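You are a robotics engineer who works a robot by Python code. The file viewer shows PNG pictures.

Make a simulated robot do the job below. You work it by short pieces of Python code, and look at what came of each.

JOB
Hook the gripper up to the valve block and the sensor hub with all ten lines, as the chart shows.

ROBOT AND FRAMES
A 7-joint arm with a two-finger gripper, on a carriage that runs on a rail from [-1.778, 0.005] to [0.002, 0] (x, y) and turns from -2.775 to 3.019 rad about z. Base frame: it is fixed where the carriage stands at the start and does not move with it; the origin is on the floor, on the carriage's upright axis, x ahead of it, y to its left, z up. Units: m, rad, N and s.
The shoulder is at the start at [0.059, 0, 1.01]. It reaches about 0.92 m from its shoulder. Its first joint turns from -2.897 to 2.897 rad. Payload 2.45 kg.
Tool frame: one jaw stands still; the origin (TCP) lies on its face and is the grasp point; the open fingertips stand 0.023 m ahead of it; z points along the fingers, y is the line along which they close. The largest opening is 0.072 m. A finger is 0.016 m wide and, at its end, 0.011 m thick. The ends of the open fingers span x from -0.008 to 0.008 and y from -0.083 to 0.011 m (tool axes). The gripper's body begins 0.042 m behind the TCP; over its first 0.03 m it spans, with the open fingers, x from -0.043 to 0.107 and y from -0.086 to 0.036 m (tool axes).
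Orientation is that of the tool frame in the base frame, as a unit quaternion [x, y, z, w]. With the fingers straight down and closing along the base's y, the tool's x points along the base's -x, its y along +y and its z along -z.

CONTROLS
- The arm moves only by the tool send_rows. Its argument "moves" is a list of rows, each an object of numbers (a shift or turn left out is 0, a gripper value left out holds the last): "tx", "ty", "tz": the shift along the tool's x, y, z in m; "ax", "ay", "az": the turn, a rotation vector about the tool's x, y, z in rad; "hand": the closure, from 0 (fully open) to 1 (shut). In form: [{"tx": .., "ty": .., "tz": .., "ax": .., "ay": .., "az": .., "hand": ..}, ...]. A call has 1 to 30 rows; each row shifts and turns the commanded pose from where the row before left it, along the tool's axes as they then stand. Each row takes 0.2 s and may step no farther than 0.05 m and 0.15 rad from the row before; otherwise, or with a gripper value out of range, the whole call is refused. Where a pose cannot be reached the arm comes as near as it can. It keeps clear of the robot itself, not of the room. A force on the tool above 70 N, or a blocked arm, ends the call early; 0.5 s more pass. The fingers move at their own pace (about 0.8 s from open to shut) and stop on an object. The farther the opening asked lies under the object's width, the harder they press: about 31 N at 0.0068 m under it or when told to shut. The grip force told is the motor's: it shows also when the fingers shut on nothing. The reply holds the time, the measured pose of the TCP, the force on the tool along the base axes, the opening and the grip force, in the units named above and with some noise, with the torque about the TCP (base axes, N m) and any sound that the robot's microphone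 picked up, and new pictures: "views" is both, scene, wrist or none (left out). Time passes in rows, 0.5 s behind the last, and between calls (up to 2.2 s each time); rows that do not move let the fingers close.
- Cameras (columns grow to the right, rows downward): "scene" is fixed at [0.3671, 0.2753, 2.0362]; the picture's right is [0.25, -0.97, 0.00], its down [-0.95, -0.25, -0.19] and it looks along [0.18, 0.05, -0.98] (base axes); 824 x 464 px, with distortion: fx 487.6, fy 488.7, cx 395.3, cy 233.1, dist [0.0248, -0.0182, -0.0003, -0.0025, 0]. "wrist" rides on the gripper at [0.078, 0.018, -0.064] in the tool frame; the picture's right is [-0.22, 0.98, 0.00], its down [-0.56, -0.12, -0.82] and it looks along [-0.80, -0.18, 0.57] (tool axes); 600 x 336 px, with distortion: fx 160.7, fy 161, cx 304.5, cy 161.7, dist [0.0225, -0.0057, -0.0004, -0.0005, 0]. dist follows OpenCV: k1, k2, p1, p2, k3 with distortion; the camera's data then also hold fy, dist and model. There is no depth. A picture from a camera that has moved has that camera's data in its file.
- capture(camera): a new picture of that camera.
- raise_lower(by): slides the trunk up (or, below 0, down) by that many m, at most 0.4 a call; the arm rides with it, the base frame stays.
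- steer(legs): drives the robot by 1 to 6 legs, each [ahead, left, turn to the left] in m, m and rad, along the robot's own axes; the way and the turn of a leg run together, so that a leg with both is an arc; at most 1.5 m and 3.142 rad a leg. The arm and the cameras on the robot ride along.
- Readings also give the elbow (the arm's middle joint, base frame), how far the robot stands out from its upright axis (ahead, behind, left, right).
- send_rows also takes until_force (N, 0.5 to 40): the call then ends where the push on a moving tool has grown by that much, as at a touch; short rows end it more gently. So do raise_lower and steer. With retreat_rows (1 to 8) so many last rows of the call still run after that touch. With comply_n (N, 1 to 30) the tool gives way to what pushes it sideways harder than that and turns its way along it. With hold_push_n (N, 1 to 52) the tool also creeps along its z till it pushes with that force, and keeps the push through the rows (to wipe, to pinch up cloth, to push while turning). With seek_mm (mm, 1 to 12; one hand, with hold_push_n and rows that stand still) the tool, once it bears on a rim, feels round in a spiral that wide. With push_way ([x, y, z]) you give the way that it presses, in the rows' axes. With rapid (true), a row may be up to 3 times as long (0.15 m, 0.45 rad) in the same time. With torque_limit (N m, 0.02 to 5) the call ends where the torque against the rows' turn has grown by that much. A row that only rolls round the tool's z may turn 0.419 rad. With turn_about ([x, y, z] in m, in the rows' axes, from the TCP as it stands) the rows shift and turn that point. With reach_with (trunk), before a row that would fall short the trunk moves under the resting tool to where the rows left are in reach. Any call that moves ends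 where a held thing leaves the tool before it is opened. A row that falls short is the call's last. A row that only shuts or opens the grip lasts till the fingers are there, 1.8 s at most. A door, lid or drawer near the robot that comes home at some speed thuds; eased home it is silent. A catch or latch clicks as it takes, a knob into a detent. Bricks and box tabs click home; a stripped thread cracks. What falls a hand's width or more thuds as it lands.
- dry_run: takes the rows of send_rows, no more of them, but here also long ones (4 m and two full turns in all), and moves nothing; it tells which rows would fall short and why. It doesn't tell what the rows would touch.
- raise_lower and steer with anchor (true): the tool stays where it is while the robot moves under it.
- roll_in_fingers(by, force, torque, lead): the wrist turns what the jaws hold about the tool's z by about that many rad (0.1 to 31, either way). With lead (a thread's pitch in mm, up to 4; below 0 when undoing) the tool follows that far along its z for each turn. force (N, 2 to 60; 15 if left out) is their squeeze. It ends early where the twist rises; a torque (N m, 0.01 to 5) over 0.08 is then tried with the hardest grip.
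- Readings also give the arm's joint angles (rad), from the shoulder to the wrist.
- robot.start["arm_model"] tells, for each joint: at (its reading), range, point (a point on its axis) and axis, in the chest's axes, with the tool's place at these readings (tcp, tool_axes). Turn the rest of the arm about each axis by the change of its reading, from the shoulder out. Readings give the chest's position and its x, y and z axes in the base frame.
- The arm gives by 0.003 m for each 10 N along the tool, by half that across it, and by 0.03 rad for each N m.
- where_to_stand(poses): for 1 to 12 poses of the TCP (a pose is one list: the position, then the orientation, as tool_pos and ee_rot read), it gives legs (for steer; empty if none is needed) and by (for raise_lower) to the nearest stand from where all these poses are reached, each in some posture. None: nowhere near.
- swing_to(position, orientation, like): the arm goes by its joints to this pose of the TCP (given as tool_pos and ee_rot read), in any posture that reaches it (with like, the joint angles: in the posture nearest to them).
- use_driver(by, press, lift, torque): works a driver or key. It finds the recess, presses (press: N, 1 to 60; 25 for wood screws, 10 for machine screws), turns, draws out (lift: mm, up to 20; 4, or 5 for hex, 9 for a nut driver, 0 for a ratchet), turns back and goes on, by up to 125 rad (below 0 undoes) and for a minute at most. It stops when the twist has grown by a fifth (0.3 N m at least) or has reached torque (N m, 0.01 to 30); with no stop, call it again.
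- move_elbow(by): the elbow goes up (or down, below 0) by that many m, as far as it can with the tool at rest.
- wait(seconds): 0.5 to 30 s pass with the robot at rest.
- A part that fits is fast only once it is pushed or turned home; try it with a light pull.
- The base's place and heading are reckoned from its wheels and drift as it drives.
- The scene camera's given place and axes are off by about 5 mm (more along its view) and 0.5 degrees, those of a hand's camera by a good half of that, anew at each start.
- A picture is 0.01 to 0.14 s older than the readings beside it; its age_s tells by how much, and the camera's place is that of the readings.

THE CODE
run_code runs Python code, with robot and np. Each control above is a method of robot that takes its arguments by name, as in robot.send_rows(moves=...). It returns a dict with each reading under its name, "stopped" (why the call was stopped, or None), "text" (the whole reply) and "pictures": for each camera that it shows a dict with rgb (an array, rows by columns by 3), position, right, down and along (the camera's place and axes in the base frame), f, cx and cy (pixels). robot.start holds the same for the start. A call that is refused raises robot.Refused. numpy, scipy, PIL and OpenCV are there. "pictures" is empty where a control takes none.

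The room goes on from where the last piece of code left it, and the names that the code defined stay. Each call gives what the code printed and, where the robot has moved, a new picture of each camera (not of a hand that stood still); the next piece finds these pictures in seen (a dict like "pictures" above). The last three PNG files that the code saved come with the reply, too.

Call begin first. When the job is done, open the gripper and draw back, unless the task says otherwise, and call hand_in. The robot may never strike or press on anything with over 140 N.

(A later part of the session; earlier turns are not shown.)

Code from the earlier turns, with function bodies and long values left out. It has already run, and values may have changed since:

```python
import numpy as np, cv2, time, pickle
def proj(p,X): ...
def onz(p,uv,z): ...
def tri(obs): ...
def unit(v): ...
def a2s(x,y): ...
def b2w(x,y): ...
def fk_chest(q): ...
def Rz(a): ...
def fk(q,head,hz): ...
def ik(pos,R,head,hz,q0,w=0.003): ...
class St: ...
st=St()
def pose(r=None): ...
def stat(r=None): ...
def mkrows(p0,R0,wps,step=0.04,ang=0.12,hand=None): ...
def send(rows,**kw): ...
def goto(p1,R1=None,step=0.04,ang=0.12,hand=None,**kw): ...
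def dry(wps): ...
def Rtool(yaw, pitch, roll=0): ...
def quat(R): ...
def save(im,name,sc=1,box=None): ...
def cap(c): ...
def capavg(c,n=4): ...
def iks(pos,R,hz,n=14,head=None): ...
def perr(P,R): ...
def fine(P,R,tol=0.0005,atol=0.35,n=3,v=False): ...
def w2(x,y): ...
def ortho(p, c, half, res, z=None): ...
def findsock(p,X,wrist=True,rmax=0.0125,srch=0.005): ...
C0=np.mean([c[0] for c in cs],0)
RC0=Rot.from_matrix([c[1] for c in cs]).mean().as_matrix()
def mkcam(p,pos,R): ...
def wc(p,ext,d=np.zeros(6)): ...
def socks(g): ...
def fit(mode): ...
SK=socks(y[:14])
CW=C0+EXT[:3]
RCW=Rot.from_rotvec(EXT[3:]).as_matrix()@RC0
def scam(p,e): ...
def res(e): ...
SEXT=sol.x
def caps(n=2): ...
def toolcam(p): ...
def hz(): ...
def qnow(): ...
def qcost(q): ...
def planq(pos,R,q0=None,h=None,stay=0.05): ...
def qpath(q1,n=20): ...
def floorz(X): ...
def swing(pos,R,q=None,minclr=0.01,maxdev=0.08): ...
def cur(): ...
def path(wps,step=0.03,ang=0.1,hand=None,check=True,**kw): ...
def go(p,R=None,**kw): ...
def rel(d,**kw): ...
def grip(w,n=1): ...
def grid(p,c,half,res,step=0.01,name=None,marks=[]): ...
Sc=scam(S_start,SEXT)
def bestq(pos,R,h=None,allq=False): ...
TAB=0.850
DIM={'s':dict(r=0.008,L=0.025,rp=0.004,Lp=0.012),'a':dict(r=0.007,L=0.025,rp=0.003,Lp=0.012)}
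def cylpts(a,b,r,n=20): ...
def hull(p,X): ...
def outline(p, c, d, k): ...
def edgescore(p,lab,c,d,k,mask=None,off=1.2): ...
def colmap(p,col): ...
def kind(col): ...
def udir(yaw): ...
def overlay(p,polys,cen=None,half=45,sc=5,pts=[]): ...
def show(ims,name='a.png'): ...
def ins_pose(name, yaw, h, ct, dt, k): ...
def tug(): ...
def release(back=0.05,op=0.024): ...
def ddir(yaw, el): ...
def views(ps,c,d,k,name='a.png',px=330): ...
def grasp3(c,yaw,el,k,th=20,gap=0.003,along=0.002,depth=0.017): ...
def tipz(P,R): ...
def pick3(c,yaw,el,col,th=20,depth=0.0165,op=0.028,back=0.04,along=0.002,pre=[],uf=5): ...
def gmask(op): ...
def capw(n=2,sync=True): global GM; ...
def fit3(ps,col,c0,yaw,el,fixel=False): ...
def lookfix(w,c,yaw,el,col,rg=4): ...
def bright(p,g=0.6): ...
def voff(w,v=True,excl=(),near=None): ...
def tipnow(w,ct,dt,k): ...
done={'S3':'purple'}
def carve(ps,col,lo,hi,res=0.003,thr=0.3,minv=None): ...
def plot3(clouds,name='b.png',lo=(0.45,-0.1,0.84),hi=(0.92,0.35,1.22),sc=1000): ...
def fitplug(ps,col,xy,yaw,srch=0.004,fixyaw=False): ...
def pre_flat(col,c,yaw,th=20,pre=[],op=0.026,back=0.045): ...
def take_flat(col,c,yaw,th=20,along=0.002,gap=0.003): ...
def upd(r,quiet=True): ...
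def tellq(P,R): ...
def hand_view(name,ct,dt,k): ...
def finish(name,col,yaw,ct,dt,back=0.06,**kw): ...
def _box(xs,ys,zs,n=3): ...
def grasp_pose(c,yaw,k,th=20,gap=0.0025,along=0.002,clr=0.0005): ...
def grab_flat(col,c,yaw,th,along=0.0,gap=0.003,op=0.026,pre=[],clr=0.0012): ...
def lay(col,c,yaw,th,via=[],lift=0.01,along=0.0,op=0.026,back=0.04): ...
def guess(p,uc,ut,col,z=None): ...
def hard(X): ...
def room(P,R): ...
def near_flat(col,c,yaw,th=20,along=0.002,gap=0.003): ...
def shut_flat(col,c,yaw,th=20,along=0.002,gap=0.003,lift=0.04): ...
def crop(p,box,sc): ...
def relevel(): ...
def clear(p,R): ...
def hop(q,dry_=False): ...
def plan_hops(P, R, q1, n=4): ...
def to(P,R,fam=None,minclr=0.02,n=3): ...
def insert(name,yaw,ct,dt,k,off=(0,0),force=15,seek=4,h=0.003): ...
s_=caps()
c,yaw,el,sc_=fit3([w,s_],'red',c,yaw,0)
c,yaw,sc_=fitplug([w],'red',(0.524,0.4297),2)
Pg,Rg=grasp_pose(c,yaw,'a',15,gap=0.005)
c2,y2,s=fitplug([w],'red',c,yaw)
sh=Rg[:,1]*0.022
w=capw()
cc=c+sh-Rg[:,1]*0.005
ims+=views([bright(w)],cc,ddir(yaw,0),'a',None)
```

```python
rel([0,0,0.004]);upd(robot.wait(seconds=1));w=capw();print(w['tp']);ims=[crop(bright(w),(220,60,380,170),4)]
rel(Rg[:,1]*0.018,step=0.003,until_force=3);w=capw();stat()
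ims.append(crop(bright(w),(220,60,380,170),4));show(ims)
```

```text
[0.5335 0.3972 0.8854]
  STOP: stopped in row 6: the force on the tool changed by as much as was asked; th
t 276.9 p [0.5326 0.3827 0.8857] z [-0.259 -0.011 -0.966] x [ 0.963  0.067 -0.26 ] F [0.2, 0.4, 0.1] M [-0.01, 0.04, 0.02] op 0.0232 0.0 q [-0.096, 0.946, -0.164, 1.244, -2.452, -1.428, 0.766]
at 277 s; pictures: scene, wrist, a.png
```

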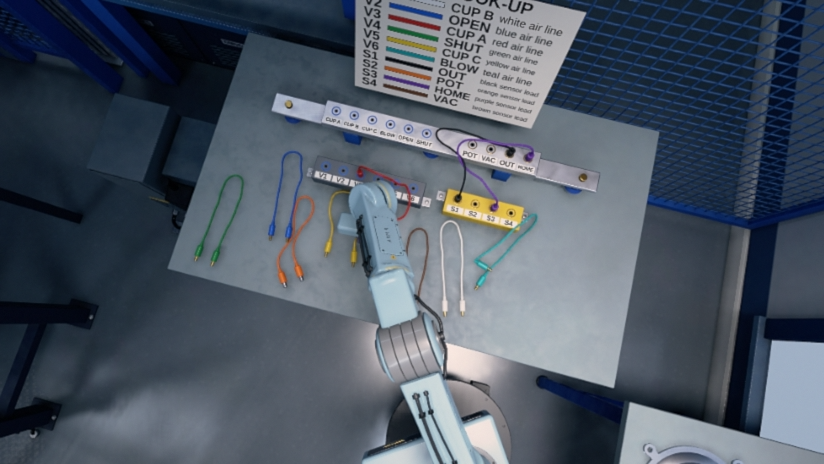

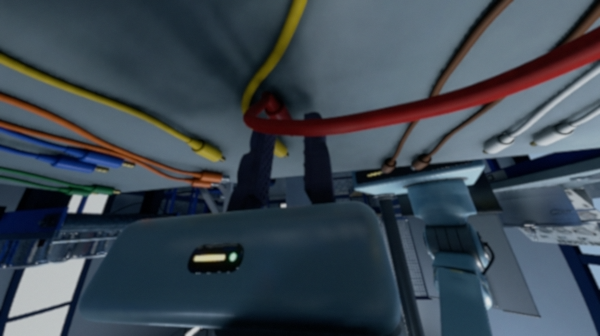

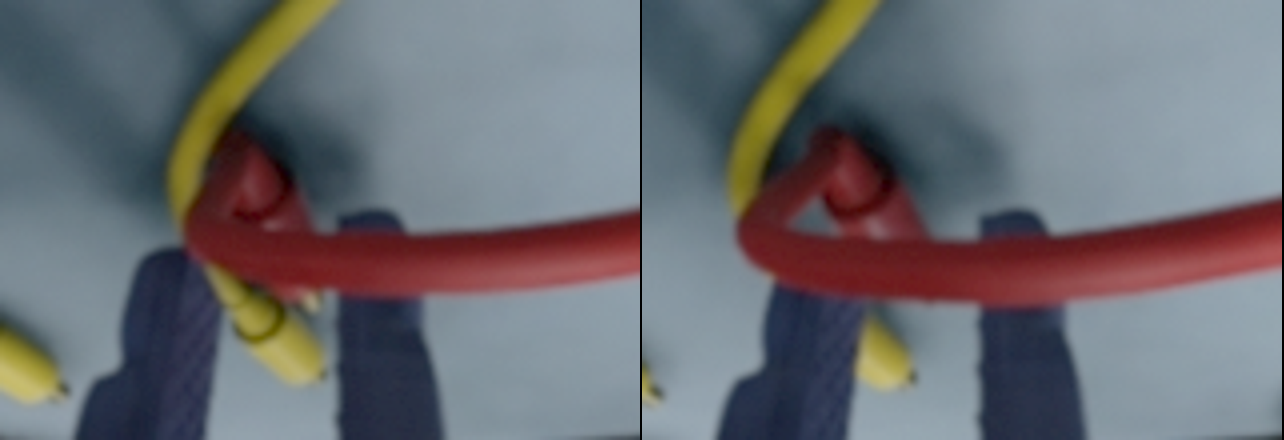

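```python
print('red rear',onz(w,(273,105),0.8566),'yellow cord',[onz(w,u,z).round(4) for u,z in [((247,105),0.853),((252,88),0.852)]],'yellow plug',onz(w,(281,147),0.8566))
print('left finger',(np.array([[x,y,.023] for x in(-.008,.008) for y in(-.0232,-.034)])@w['tR'].T+w['tp']).round(4))
c4=onz(w,(273,105),0.8566)-udir(4)*0.0122
c4,y4,s=fitplug([w],'red',c4,4);print(c4,y4,s)
views([bright(w)],c4,ddir(y4,0),'a',px=500)
```

```text
red rear [0.5405 0.4014 0.8566] yellow cord [array([0.5399, 0.4196, 0.853 ]), array([0.5519, 0.4105, 0.852 ])] yellow plug [0.4798 0.4136 0.8566]
left finger [[0.5185 0.4058 0.866 ]
 [0.5178 0.4166 0.866 ]
 [0.5339 0.4069 0.8618]
 [0.5332 0.4176 0.8619]]
[0.5255 0.4006 0.8566] 2.927679215341997 0.2964647304266691
at 277 s; pictures: a.png
```

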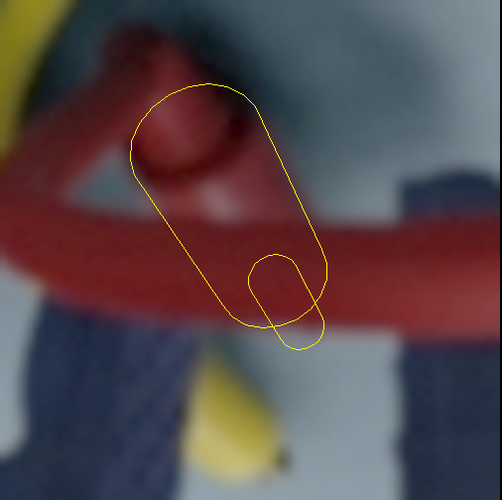

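```python
rel(Rg[:,1]*-0.002);rel([0.002,0,-0.0015]);rel(Rg[:,1]*0.014,step=0.002,until_force=4);w=capw();stat()
show([crop(bright(w),(220,60,380,170),5)])
```

```text
t 279.8 p [0.537  0.3719 0.8841] z [-0.259 -0.011 -0.966] x [ 0.963  0.067 -0.26 ] F [0.2, -0.2, -0.8] M [0.0, -0.02, -0.02] op 0.0232 0.1 q [-0.084, 0.939, -0.171, 1.265, -2.456, -1.414, 0.74]
at 280 s; pictures: scene, wrist, a.png
```

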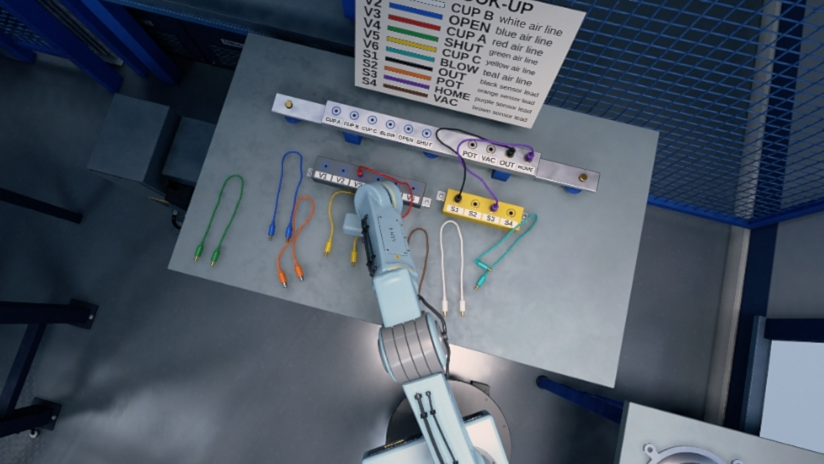

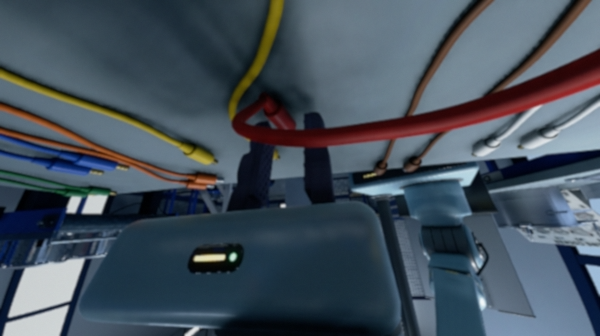

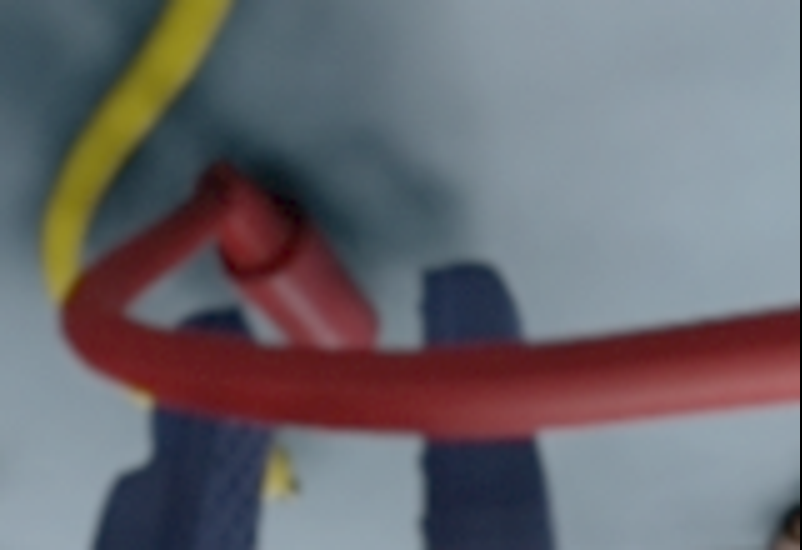

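```python
c4=onz(w,(272.5,106),0.8566)-udir(12)*0.0122
c4,y4,s=fitplug([w],'red',c4,12,srch=0.002);print(c4,y4,s)
ims=views([bright(w)],c4,ddir(y4,0),'a',None)
p,R=cur();Pw,_=grasp_pose(c4,yaw,'a',15);print('along error',(Pw-p)@udir(yaw))
go(np.array([*(p+udir(yaw)*((Pw-p)@udir(yaw)))[:2],0.879]),R,step=0.003,until_force=4)
p,R=cur();go(p-[0,0,0.008],R,step=0.001,until_force=3);w=capw();print(w['tp'])
ims.append(crop(bright(w),(240,80,350,170),3.6));show(ims)
```

```text
[0.5302 0.3888 0.8566] 9.396666116008973 0.34619716030100506
along error 0.0014565415295354318
  STOP: stopped in row 6: the force on the tool changed by as much as was asked; th
[0.5389 0.3717 0.875 ]
at 283 s; pictures: scene, wrist, a.png
```

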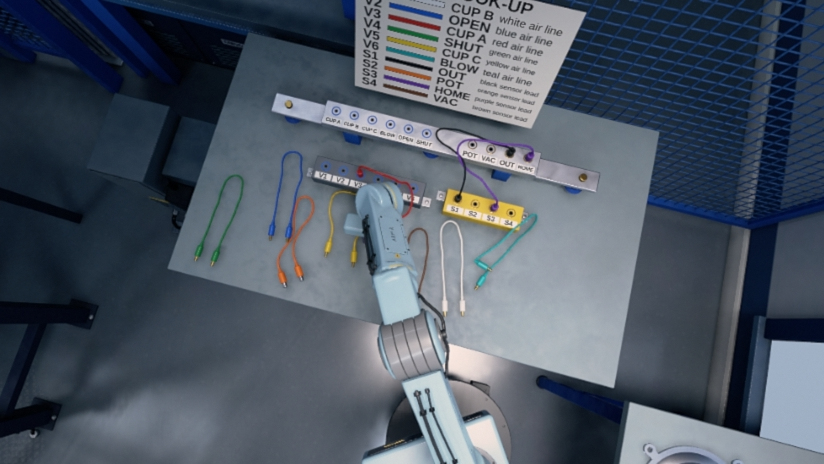

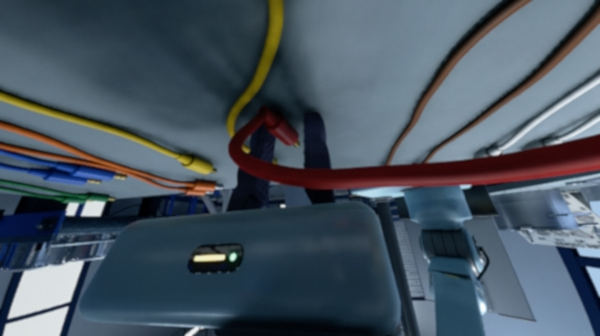

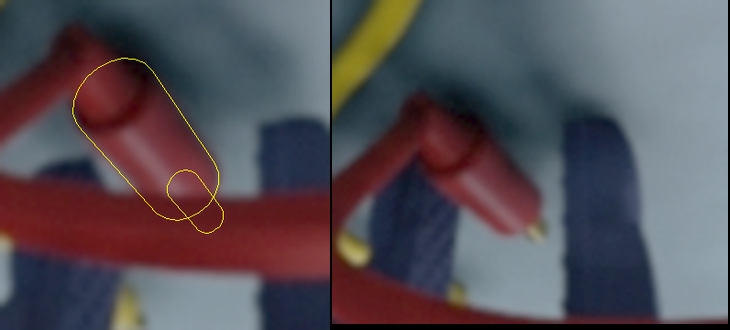

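```python
def fit_hand(w,col,th,op,tipcol=None):
    # the plug lay on the table when gripped: only its place along the axis is free
    k=kind(col);t=np.radians(th);dt=np.array([-np.cos(t),0,np.sin(t)]);n=np.array([np.sin(t),0,np.cos(t)])
    h=0.023*np.cos(t)+0.008*abs(np.sin(t))+0.0005-DIM[k]['r']
    base=np.array([0,-op/2,h/np.cos(t)]);tc=toolcam(w);lab=colmap(w,col)
    A=np.arange(-0.006,0.010,0.0005);s=[edgescore(tc,lab,base+dt*a,dt,k,w['mask']) for a in A];a=A[int(np.argmax(s))]
    print('  in hand: along',round(a*1e3,1),round(max(s),2));return base+dt*a,dt
rel([0,0,0.0005]);grip(0);stat();rel([0,0,0.04]);w=capw()
ct,dt=fit_hand(w,'red',15,st.last['opening']);print(ct)
views([toolcam(bright(w))],ct,dt,'a',px=450)
```

```text
t 283.6 p [0.5389 0.3722 0.8764] z [-0.259 -0.011 -0.966] x [ 0.963  0.067 -0.26 ] F [0.0, 0.9, 1.3] M [0.02, 0.02, -0.01] op 0.0125 31.0 q [-0.084, 0.955, -0.175, 1.262, -2.454, -1.4, 0.726]
  in hand: along -0.5 0.31
[ 0.0005 -0.0063  0.0187]
at 285 s; pictures: scene, wrist, a.png
```

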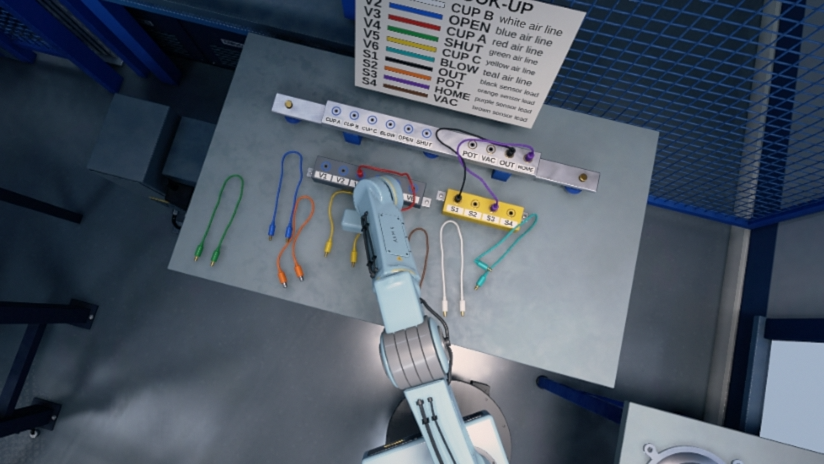

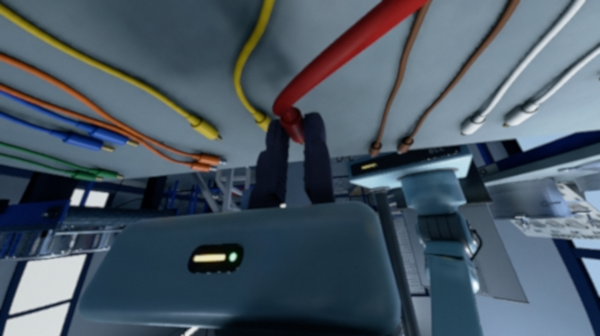

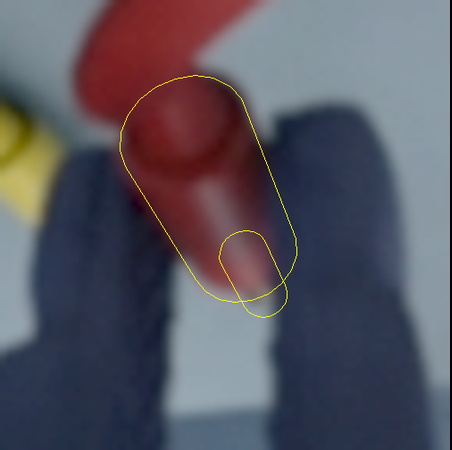

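```python
path([((0.51,0.36,0.97),Rtool(10,95))]);capw(1)
L=tellq(np.array([0.56,0.35,1.0]),Rtool(5,15))
to((0.56,0.35,1.0),Rtool(5,15),'pos');stat();w=capw();s_=caps(1)
show(views([toolcam(bright(w))],ct,dt,'a',None,px=450)+[crop(s_,(320,120,450,260),3.5)])
```

```text
0.54 [-0.32  0.63 -0.21  2.04 -2.62  1.01 -0.52] clr 0.068 [([0.53, 0.4, 0.95], [0.2, 0.2, -1.0]), ([0.55, 0.41, 0.95], [0.5, 0.3, -0.8]), ([0.57, 0.39, 0.97], [0.8, 0.3, -0.6])]
0.56 [-0.86  0.9  -1.01  2.04  0.61 -0.6  -2.52] clr 0.069 [([0.47, 0.46, 0.94], [-0.1, 0.5, -0.9]), ([0.51, 0.5, 0.95], [0.3, 0.7, -0.6]), ([0.56, 0.45, 0.98], [0.7, 0.6, -0.4])]
t 291.6 p [0.5594 0.3506 1.0009] z [ 0.962  0.08  -0.259] x [0.259 0.019 0.966] F [0.1, -0.4, -0.9] M [0.01, 0.03, 0.02] op 0.0125 30.8 q [-0.328, 0.63, -0.223, 2.037, -2.618, 0.997, -0.511]
at 292 s; pictures: scene, wrist, a.png
```

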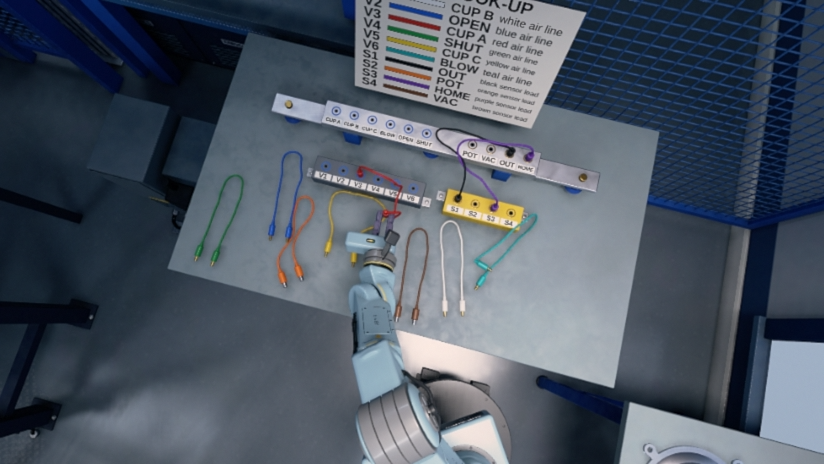

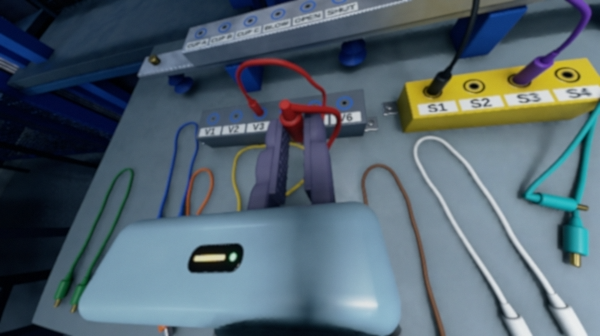

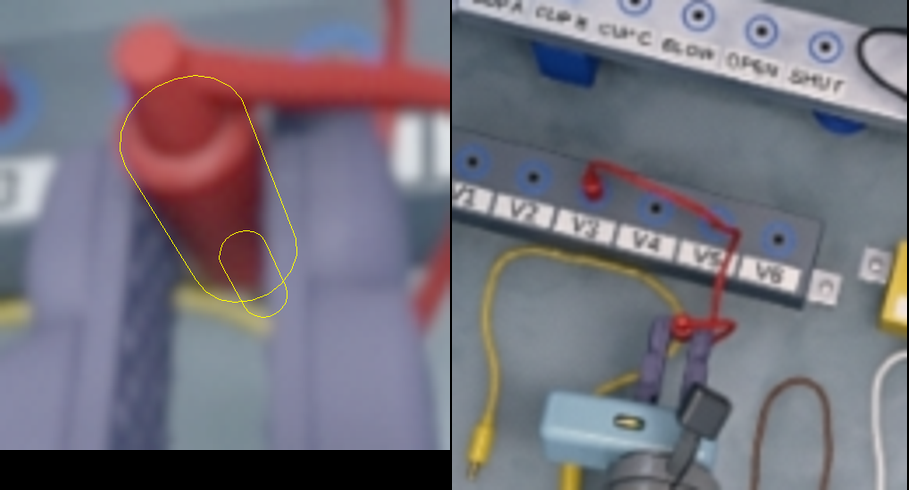

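```python
Ph,Rh=ins_pose('CUPA',18,0.015,ct,dt,'a');print(Ph)
wps=[((0.62,0.45,1.06),Rtool(8,15)),((0.72,0.51,1.05),Rtool(15,15)),(Ph+[-0.01,0,0.01],Rh),(Ph,Rh)]
print(dry(wps+[ins_pose('CUPA',18,-0.015,ct,dt,'a')]))
path(wps,step=0.015,until_force=6);stat();w=capw();s_=caps(1)
show([crop(w,(150,30,450,210),2.5),crop(s_,(300,80,450,220),3.5)])
```

```text
[0.7832 0.5272 0.9936]
every row is in reach
t 305.4 p [0.7821 0.5273 0.9934] z [ 0.919  0.297 -0.261] x [0.248 0.082 0.965] F [-1.0, 0.3, -0.6] M [0.02, 0.01, 0.0] op 0.0125 30.9 q [-0.113, 1.248, -0.098, 0.632, -1.653, 0.351, -1.48]
at 306 s; pictures: scene, wrist, a.png
```

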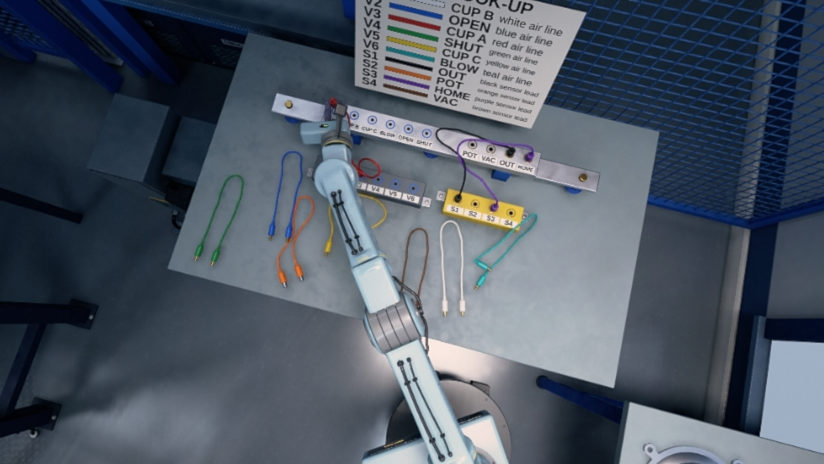

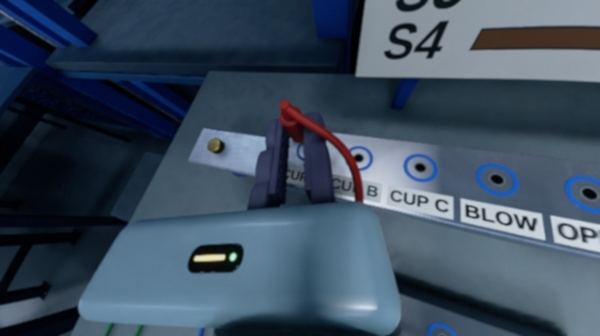

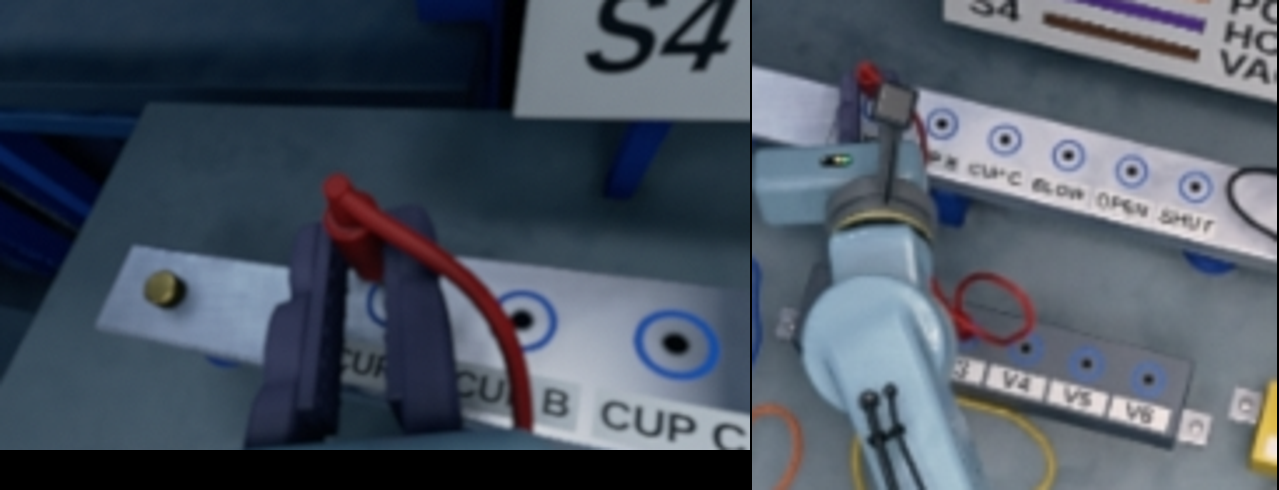

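```python
ct2=ct-dt*0.0015
ok,w,t1=insert('CUPA',18,ct2,dt,'a');stat()
show(views([toolcam(bright(w))],ct2,dt,'a',None,px=450))
```

```text
seen: [('BLOW', [-0.5, -0.4])]
  err [-0.9  0.7  2.5] F [0.0, -0.9, -0.4]
  STOP: stopped in row 5: it sank and bears again, or is held from two sides; the c
  >> heard: snap
   ['mean force: [-0.31, -0.96, 7.02]', 'the tool went since the first touch: [-0.0021, -0.0019, -0.0123]']
  pin from [-0.1  0.8  2.7] to [ -0.7  -1.  -11.8] lean 3.0
t 311.8 p [0.7814 0.5253 0.9648] z [ 0.933  0.292 -0.209] x [0.202 0.054 0.978] F [-1.9, -0.7, 3.7] M [-0.01, 0.07, -0.01] op 0.0125 30.7 q [-0.162, 1.286, -0.248, 0.681, -1.941, 0.351, -1.035]
at 312 s; pictures: scene, wrist, a.png
```

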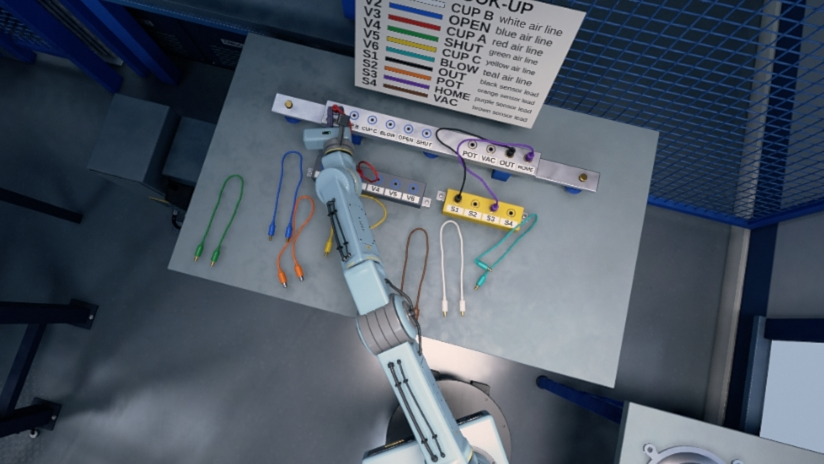

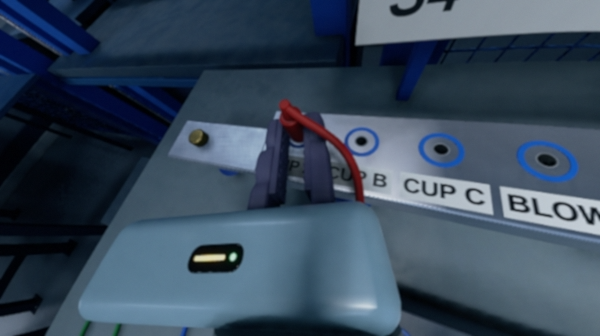

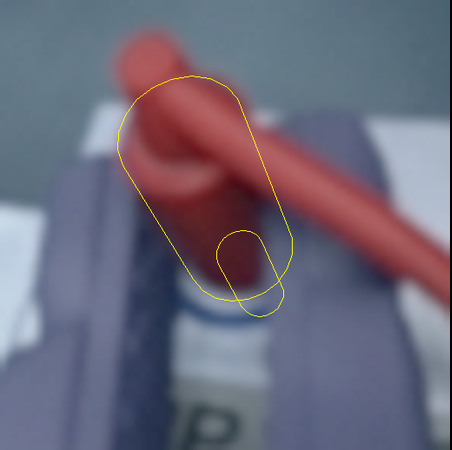

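```python
if tug(): release(0.05);done['CUPA']='red'
p,R=cur();path([p+[-0.04,-0.01,0.05],((0.56,0.42,1.08),Rtool(10,20))],step=0.015,until_force=6);stat();w=capw();s_=caps()
show([crop(w,(150,30,450,210),2.5),crop(s_,(300,80,450,220),3.5)])
pickle.dump(dict(done=done,SK=SK,CW=CW,RCW=RCW,SEXT=SEXT,C0=C0,RC0=RC0),open('state.pkl','wb'))
```

```text
STOP: stopped in row 7: the force on the tool changed by as much as was asked; th
  tug: rose 0.2 F [-2.7, -1.8, -2.1] held
t 326.6 p [0.5603 0.4187 1.0797] z [ 0.924  0.163 -0.345] x [0.34  0.056 0.939] F [0.4, 0.6, 0.6] M [0.0, 0.0, 0.01] op 0.0235 0.1 q [-0.469, 0.541, -0.33, 1.82, -2.206, 0.618, -0.785]
at 327 s; pictures: scene, wrist, a.png
```

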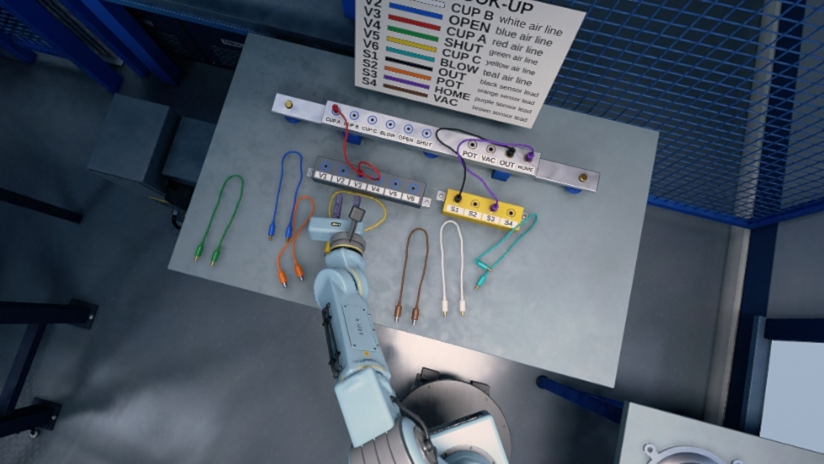

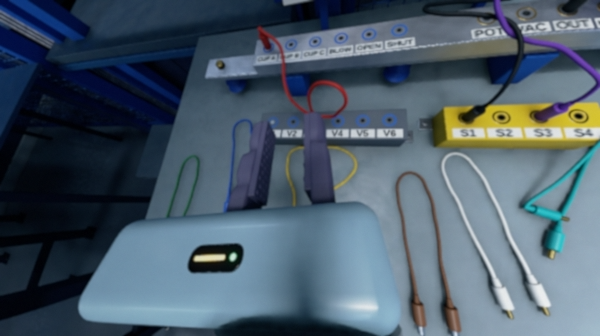

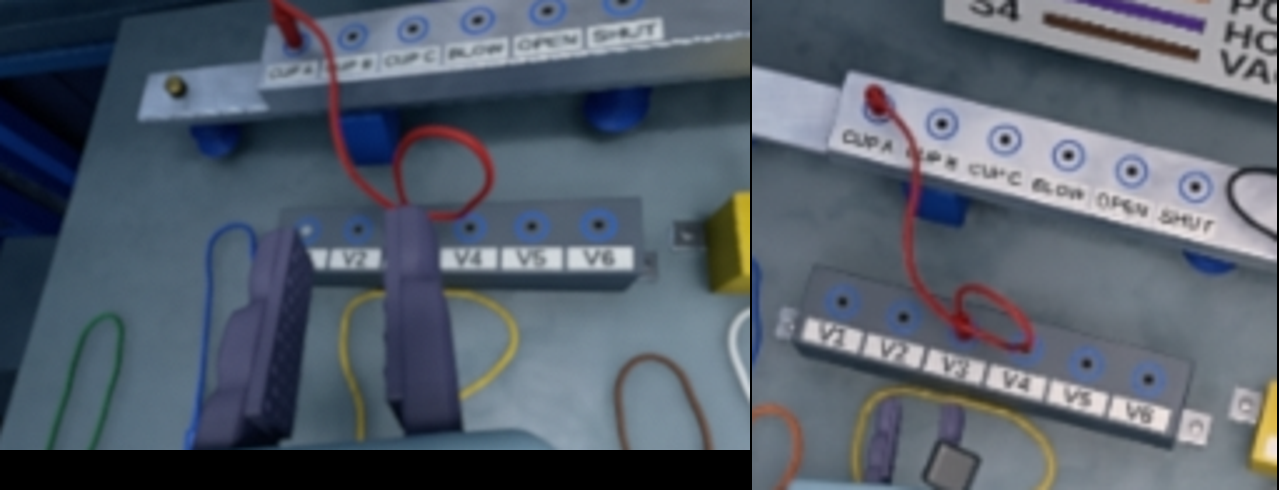

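```python
def get_flat(col,c,yaw,th=20,swing_=True,op=0.026):
    k=kind(col);Pg,Rg=grasp_pose(c,yaw,k,th);print('  room',room(Pg,Rg))
    if swing_: to(Pg+[-0.0,0,0.10],Rg,'neg')
    w,c2,y2=pre_flat(col,c,yaw,th,op=op);ims=views([bright(w)],c2,ddir(y2,0),k,None)
    assert np.linalg.norm(c2-c)<0.004 and abs(y2-yaw)<8
    c2=(c2+c)/2;y2=(y2+yaw)/2
    w,c3,y3=near_flat(col,c2,y2,th);ims+=views([bright(w)],c2,ddir(y2,0),k,None)
    lat=(c3-c2)@w['tR'][:,1]
    if abs(lat)>0.002 or np.linalg.norm(c3-c2)>0.005: show(ims);raise RuntimeError('plug moved?')
    ct,dt,im=shut_flat(col,c2+w['tR'][:,1]*lat*0.7,y2,th);show(ims+im);return ct,dt
c,yaw,sc_=fitplug([Sc],'yellow',(0.495,0.485),1);print(c,yaw,sc_)
go((0.50,0.44,1.04),Rtool(5,30))
ct,dt=get_flat('yellow',c,yaw);stat()
```

```text
[0.4945 0.4847 0.8566] 1.7120502711852112 0.4369829561561346
  room {'cam': (0.042, [0.604, 0.476, 0.892]), 'body': (0.055, [0.542, 0.563, 0.905]), 'wrist': (0.08, [0.571, 0.478, 0.93])}
  wrist fit [-3.6  0.1  0. ] -0.8 0.54
  near fit [-3.2  0.1  0. ] -0.4 0.49
  STOP: stopped in row 4: the force on the tool changed by as much as was asked; th
  touch dz 0.4
  op 0.0123 0.0123 ct [-0.0019 -0.0062  0.0196]
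t 341.4 p [0.5017 0.4796 0.9152] z [-0.341 -0.007 -0.94 ] x [ 0.94   0.019 -0.341] F [-0.6, -0.2, 0.2] M [-0.03, 0.02, -0.01] op 0.0123 30.8 q [-0.185, 1.044, -0.105, 0.939, -2.299, -1.742, 1.126]
at 341 s; pictures: scene, wrist, a.png
```

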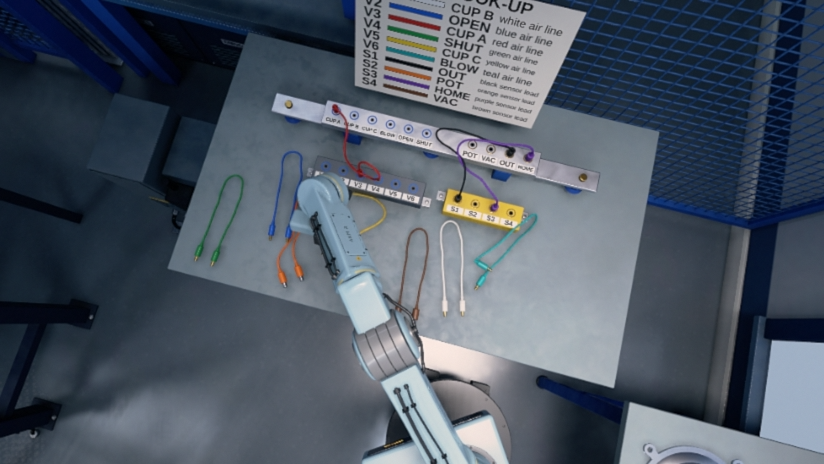

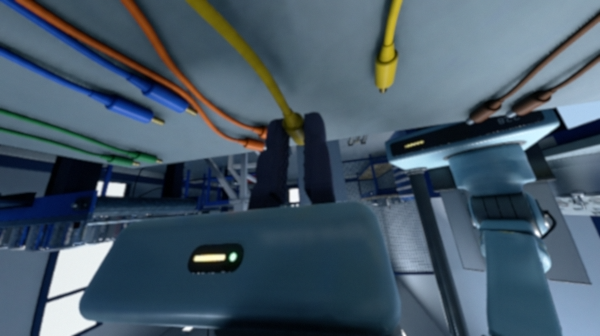

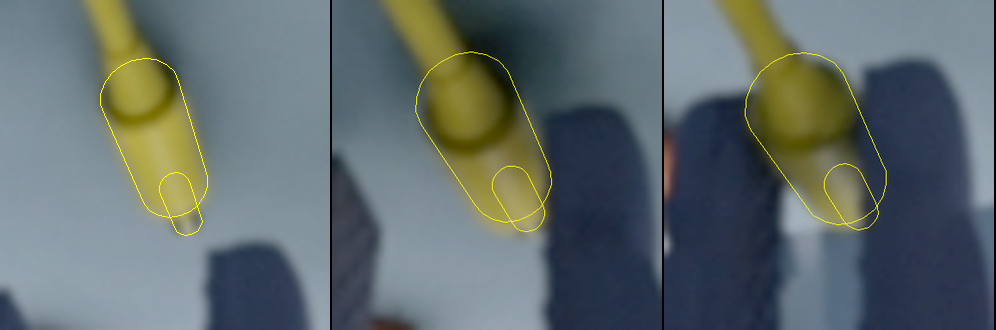

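```python
ct=ct+[0,0,-0.001]
path([((0.47,0.46,1.0),Rtool(5,95))]);capw(1)
to((0.50,0.43,1.11),Rtool(-15,20),'pos');upd(robot.wait(seconds=3));stat();w=capw(1);s_=caps(1)
show([crop(s_,(310,160,460,320),3.5),crop(w,(200,0,600,300),1.8)])
```

```text
t 354.5 p [0.5    0.4304 1.1096] z [ 0.908 -0.244 -0.341] x [ 0.33  -0.088  0.94 ] F [0.0, -0.7, 0.5] M [-0.03, 0.04, 0.01] op 0.0123 31.0 q [-0.459, 0.546, -0.052, 1.667, -1.801, 1.295, -1.375]
at 354 s; pictures: scene, wrist, a.png
```

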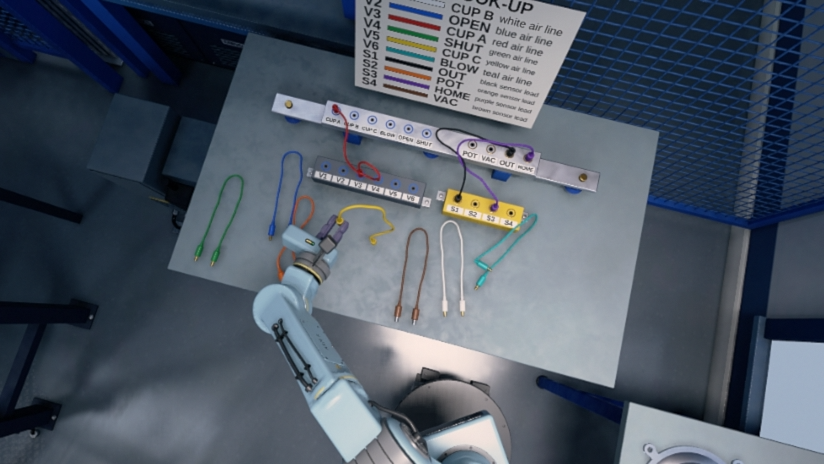

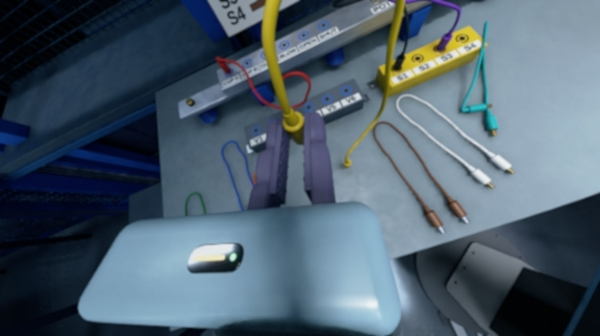

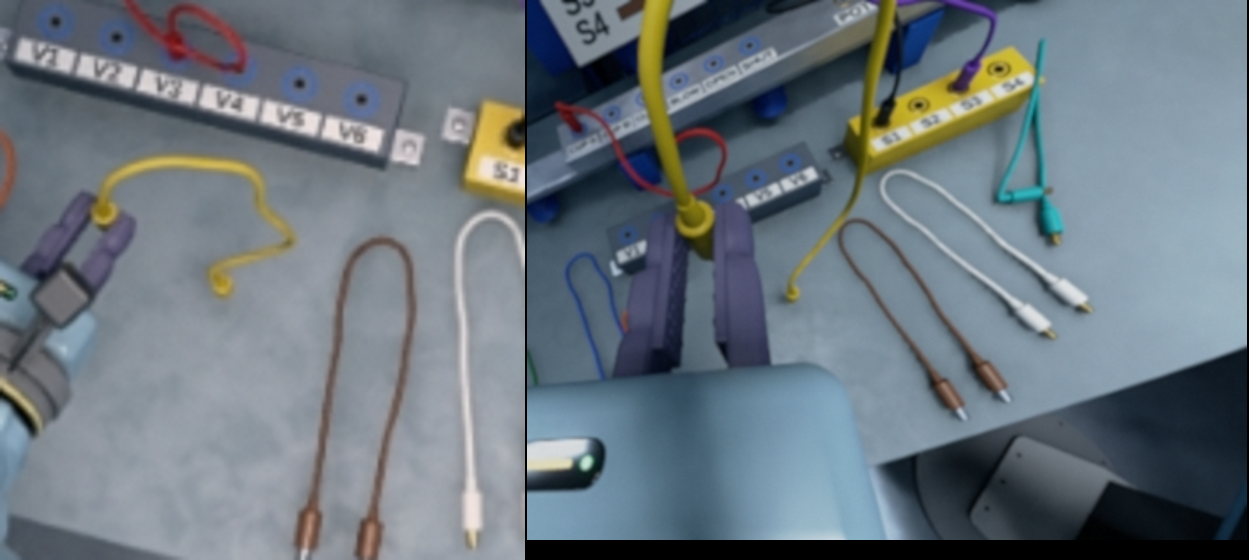

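```python
X,rr=tri([(w,(347,164)),(s_,(310+221/3.5,160+284/3.5))]);print(X,rr)
def laydown(X,target,name,yaw,ct,dt,k,pinlow=0.026):
    # X: where the free plug dangles; target: where its pin should first touch
    p,R=cur();Ph,Rh=ins_pose(name,yaw,0.012,ct,dt,k)
    p1=p+[target[0]-X[0],target[1]-X[1],0];path([(p1,R)],step=0.01);upd(robot.wait(seconds=3))
    p2=p1-[0,0,max(0,X[2]-pinlow-TAB)]
    u=unit(np.r_[(Ph-p2)[:2],0])
    p3=p2+u*0.035-[0,0,0.06];p4=p2+u*0.06;p4[2]=Ph[2]
    path([(p2,R),(p3,R),(p4,Rh),(Ph,Rh)],step=0.012);upd(robot.wait(seconds=4))
    return Ph,Rh
Ph,Rh=laydown(X,(0.475,0.40),'V5',-15,ct,dt,'a');stat();w=capw(1);s_=caps(1)
show([crop(s_,(330,160,460,300),4)]+views([toolcam(bright(w))],ct,dt,'a',None))
```

```text
[0.5302 0.3794 0.8731] [array([-0.1, -0.1]), array([0. , 0.1])]
t 371.0 p [0.6613 0.3598 0.9368] z [ 0.908 -0.244 -0.341] x [ 0.33  -0.088  0.94 ] F [0.5, -0.6, 1.3] M [0.0, 0.0, 0.02] op 0.0123 30.7 q [-0.164, 0.92, -0.068, 1.538, -2.077, 1.028, -0.972]
at 371 s; pictures: scene, wrist, a.png
```

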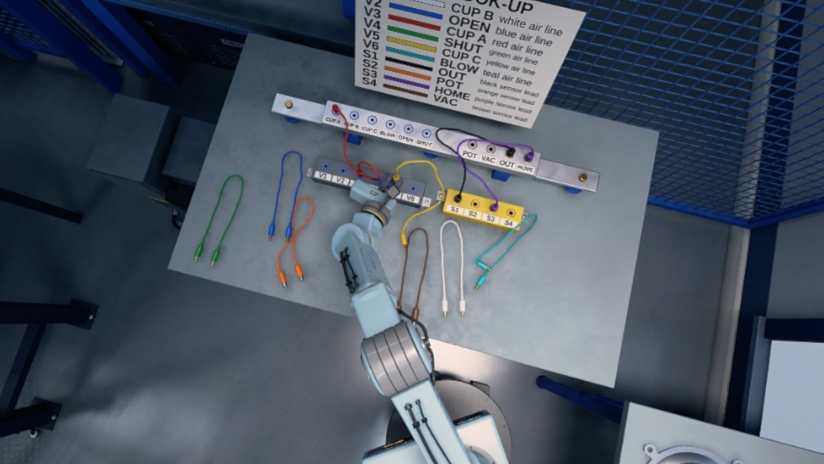

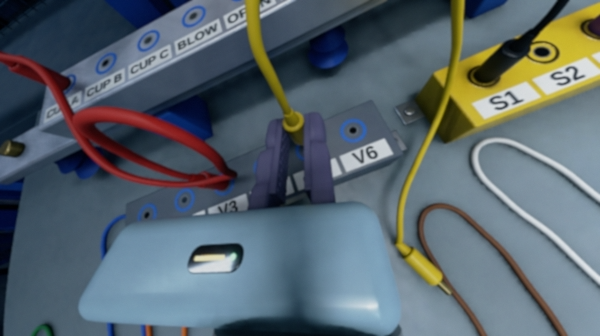

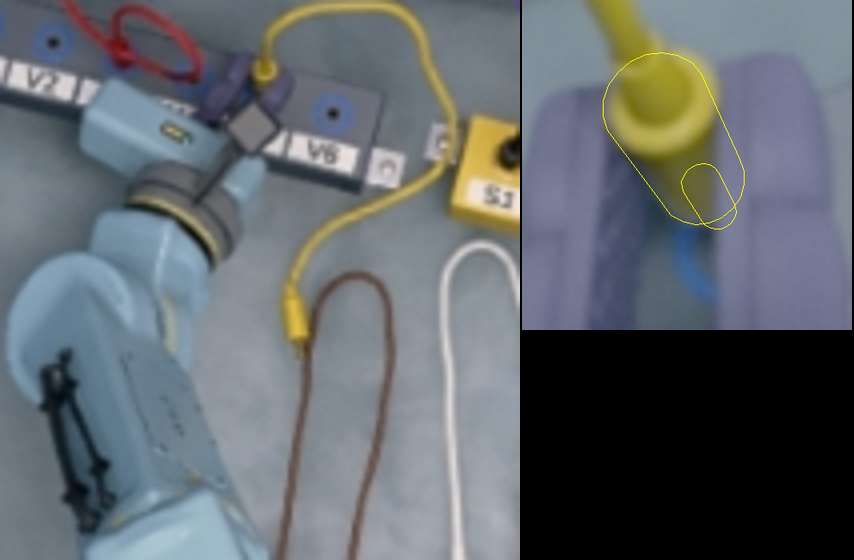

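```python
finish('V5','yellow',-15,ct+[0,0,0.0005],dt,back=0.05)
path([((0.52,0.38,0.98),Rtool(-5,25))]);w1=capw()
to((0.50,0.29,0.96),Rtool(10,60));w=capw();s_=caps();stat()
show([grid(w,(0.555,0.30,0.8566),0.04,0.0002,0.01),crop(s_,(350,140,470,280),3)])
```

```text
seen: [('V2', [-0.8, -1.4]), ('V6', [-0.2, -0.3])]
  err [-0.7 -0.3  0.3] F [-0.5, -0.2, -0.8]
  STOP: stopped in row 5: it sank and bears again, or is held from two sides; the c
  >> heard: snap
   ['mean force: [-1.23, -0.18, 6.62]', 'the tool went since the first touch: [-0.0011, -0.0001, -0.007]']
  pin from [-0.6  0.7  2.2] to [-0.5  0.1 -8.9] lean 2.4
  STOP: stopped in row 5: the force on the tool changed by as much as was asked; th
  tug: rose 0.0 F [-1.3, -0.1, -1.6] held
  DONE V5 yellow
t 380.6 p [0.6129 0.3709 0.9265] z [ 0.92  -0.244 -0.306] x [ 0.29  -0.099  0.952] F [-0.4, -0.1, 0.5] M [0.01, -0.05, 0.01] op 0.0234 0.1 q [-0.26, 0.897, -0.098, 1.669, -2.131, 1.122, -0.846]
t 385.8 p [0.4998 0.2914 0.96  ] z [ 0.494  0.086 -0.865] x [0.851 0.152 0.502] F [0.3, -0.4, 0.0] M [-0.02, 0.0, 0.02] op 0.0234 0.1 q [0.012, 0.454, 0.04, 2.058, -1.094, 0.307, -1.855]
at 386 s; pictures: scene, wrist, a.png
```

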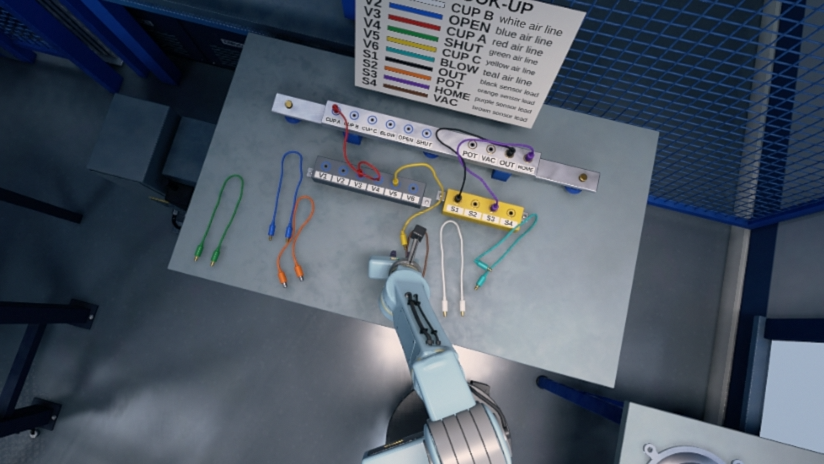

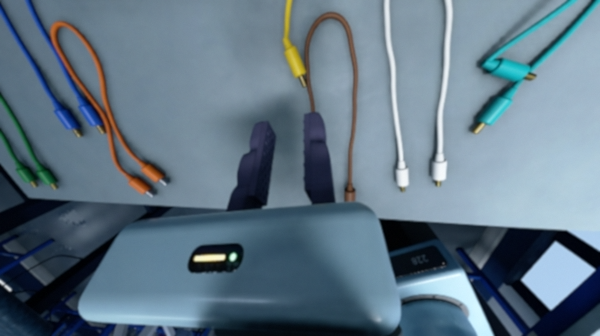

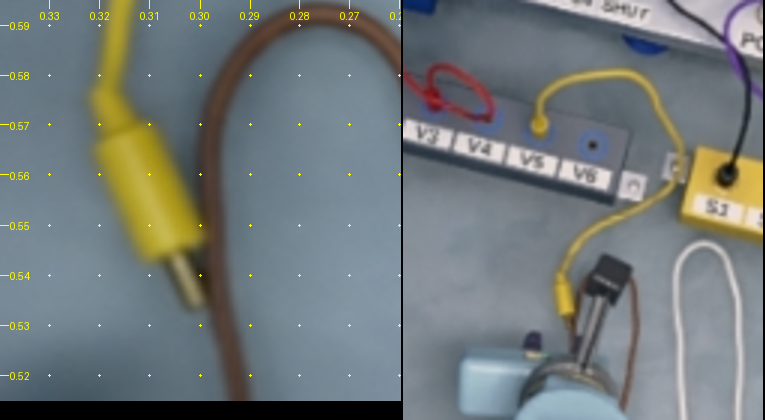

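```python
c,yaw,sc_=fitplug([w],'yellow',(0.556,0.3105),22);print(c,yaw,sc_)
ty=6
Pg,Rg=grasp_pose(c,ty,'a',15,gap=0.008);print(room(Pg,Rg),room(Pg+[0,.018,0],Rg))
grip(0.032)
to(Pg+[-0.02,0,0.10],Rg,'neg')
go(Pg+[0.003,0,0.03],Rg,step=0.01,until_force=4);w=capw();ims=views([bright(w)],c,ddir(yaw,0),'a',None)
go(Pg+[0,0,0.0065],Rg,step=0.005,until_force=4);w=capw();ims+=views([bright(w)],c,ddir(yaw,0),'a',None);stat();show(ims)
```

```text
[0.5564 0.3099 0.8566] 25.74248874542412 0.4776168577373028
{'cam': (0.011, [0.663, 0.303, 0.901]), 'body': (0.058, [0.593, 0.386, 0.908]), 'wrist': (0.086, [0.627, 0.303, 0.936])} {'cam': (0.011, [0.663, 0.321, 0.901]), 'body': (0.058, [0.593, 0.404, 0.908]), 'wrist': (0.086, [0.627, 0.321, 0.936])}
t 396.9 p [0.5649 0.2957 0.8793] z [-0.257 -0.025 -0.966] x [ 0.961  0.099 -0.258] F [0.1, -0.1, -0.2] M [-0.03, -0.01, 0.01] op 0.0318 0.1 q [0.0, 0.923, -0.234, 1.332, -2.459, -1.386, 0.548]
at 397 s; pictures: scene, wrist, a.png
```

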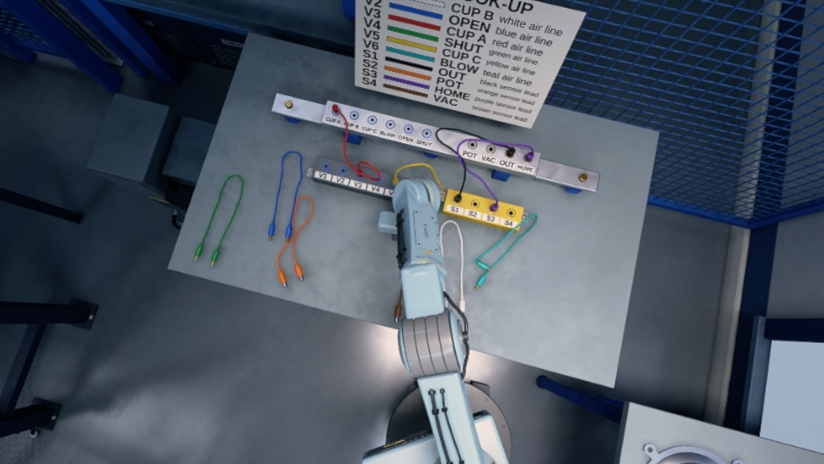

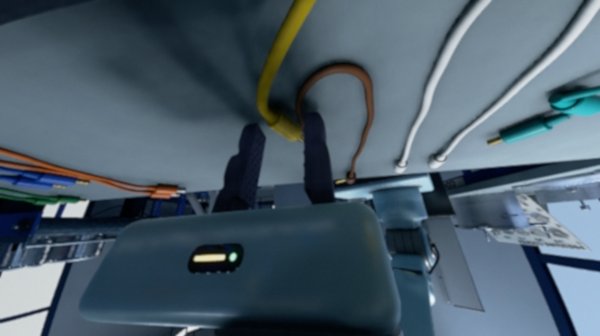

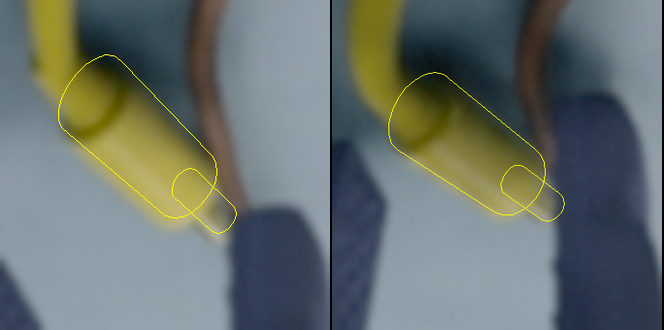

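```python
p,R=cur();go(np.array([p[0],p[1],0.8815]),R)
rel(-Rg[:,1]*0.021,step=0.003,until_force=4);w=capw();ims=[crop(bright(w),(230,70,380,170),3.3)];print(w['tp'])
p,R=cur();go(p-[0,0,0.010],R,step=0.001,until_force=3);w=capw();print(w['tp'])
ims.append(crop(bright(w),(230,70,380,170),3.3))
c4=c-Rg[:,1]*0.012;c4,y4,s=fitplug([w],'yellow',c4,12,srch=0.004);print(c4,y4,s,(c4-w['tp'])@Rg)
show(ims+views([bright(w)],c4,ddir(y4,0),'a',None))
```

```text
[0.563  0.3151 0.8832]
  STOP: stopped in row 2: the force on the tool changed by as much as was asked; th
[0.5627 0.3156 0.8833]
[0.5535 0.3215 0.8566] 20.82328327759607 0.4325190154291598 [-0.0013 -0.0068  0.028 ]
at 400 s; pictures: scene, wrist, a.png
```

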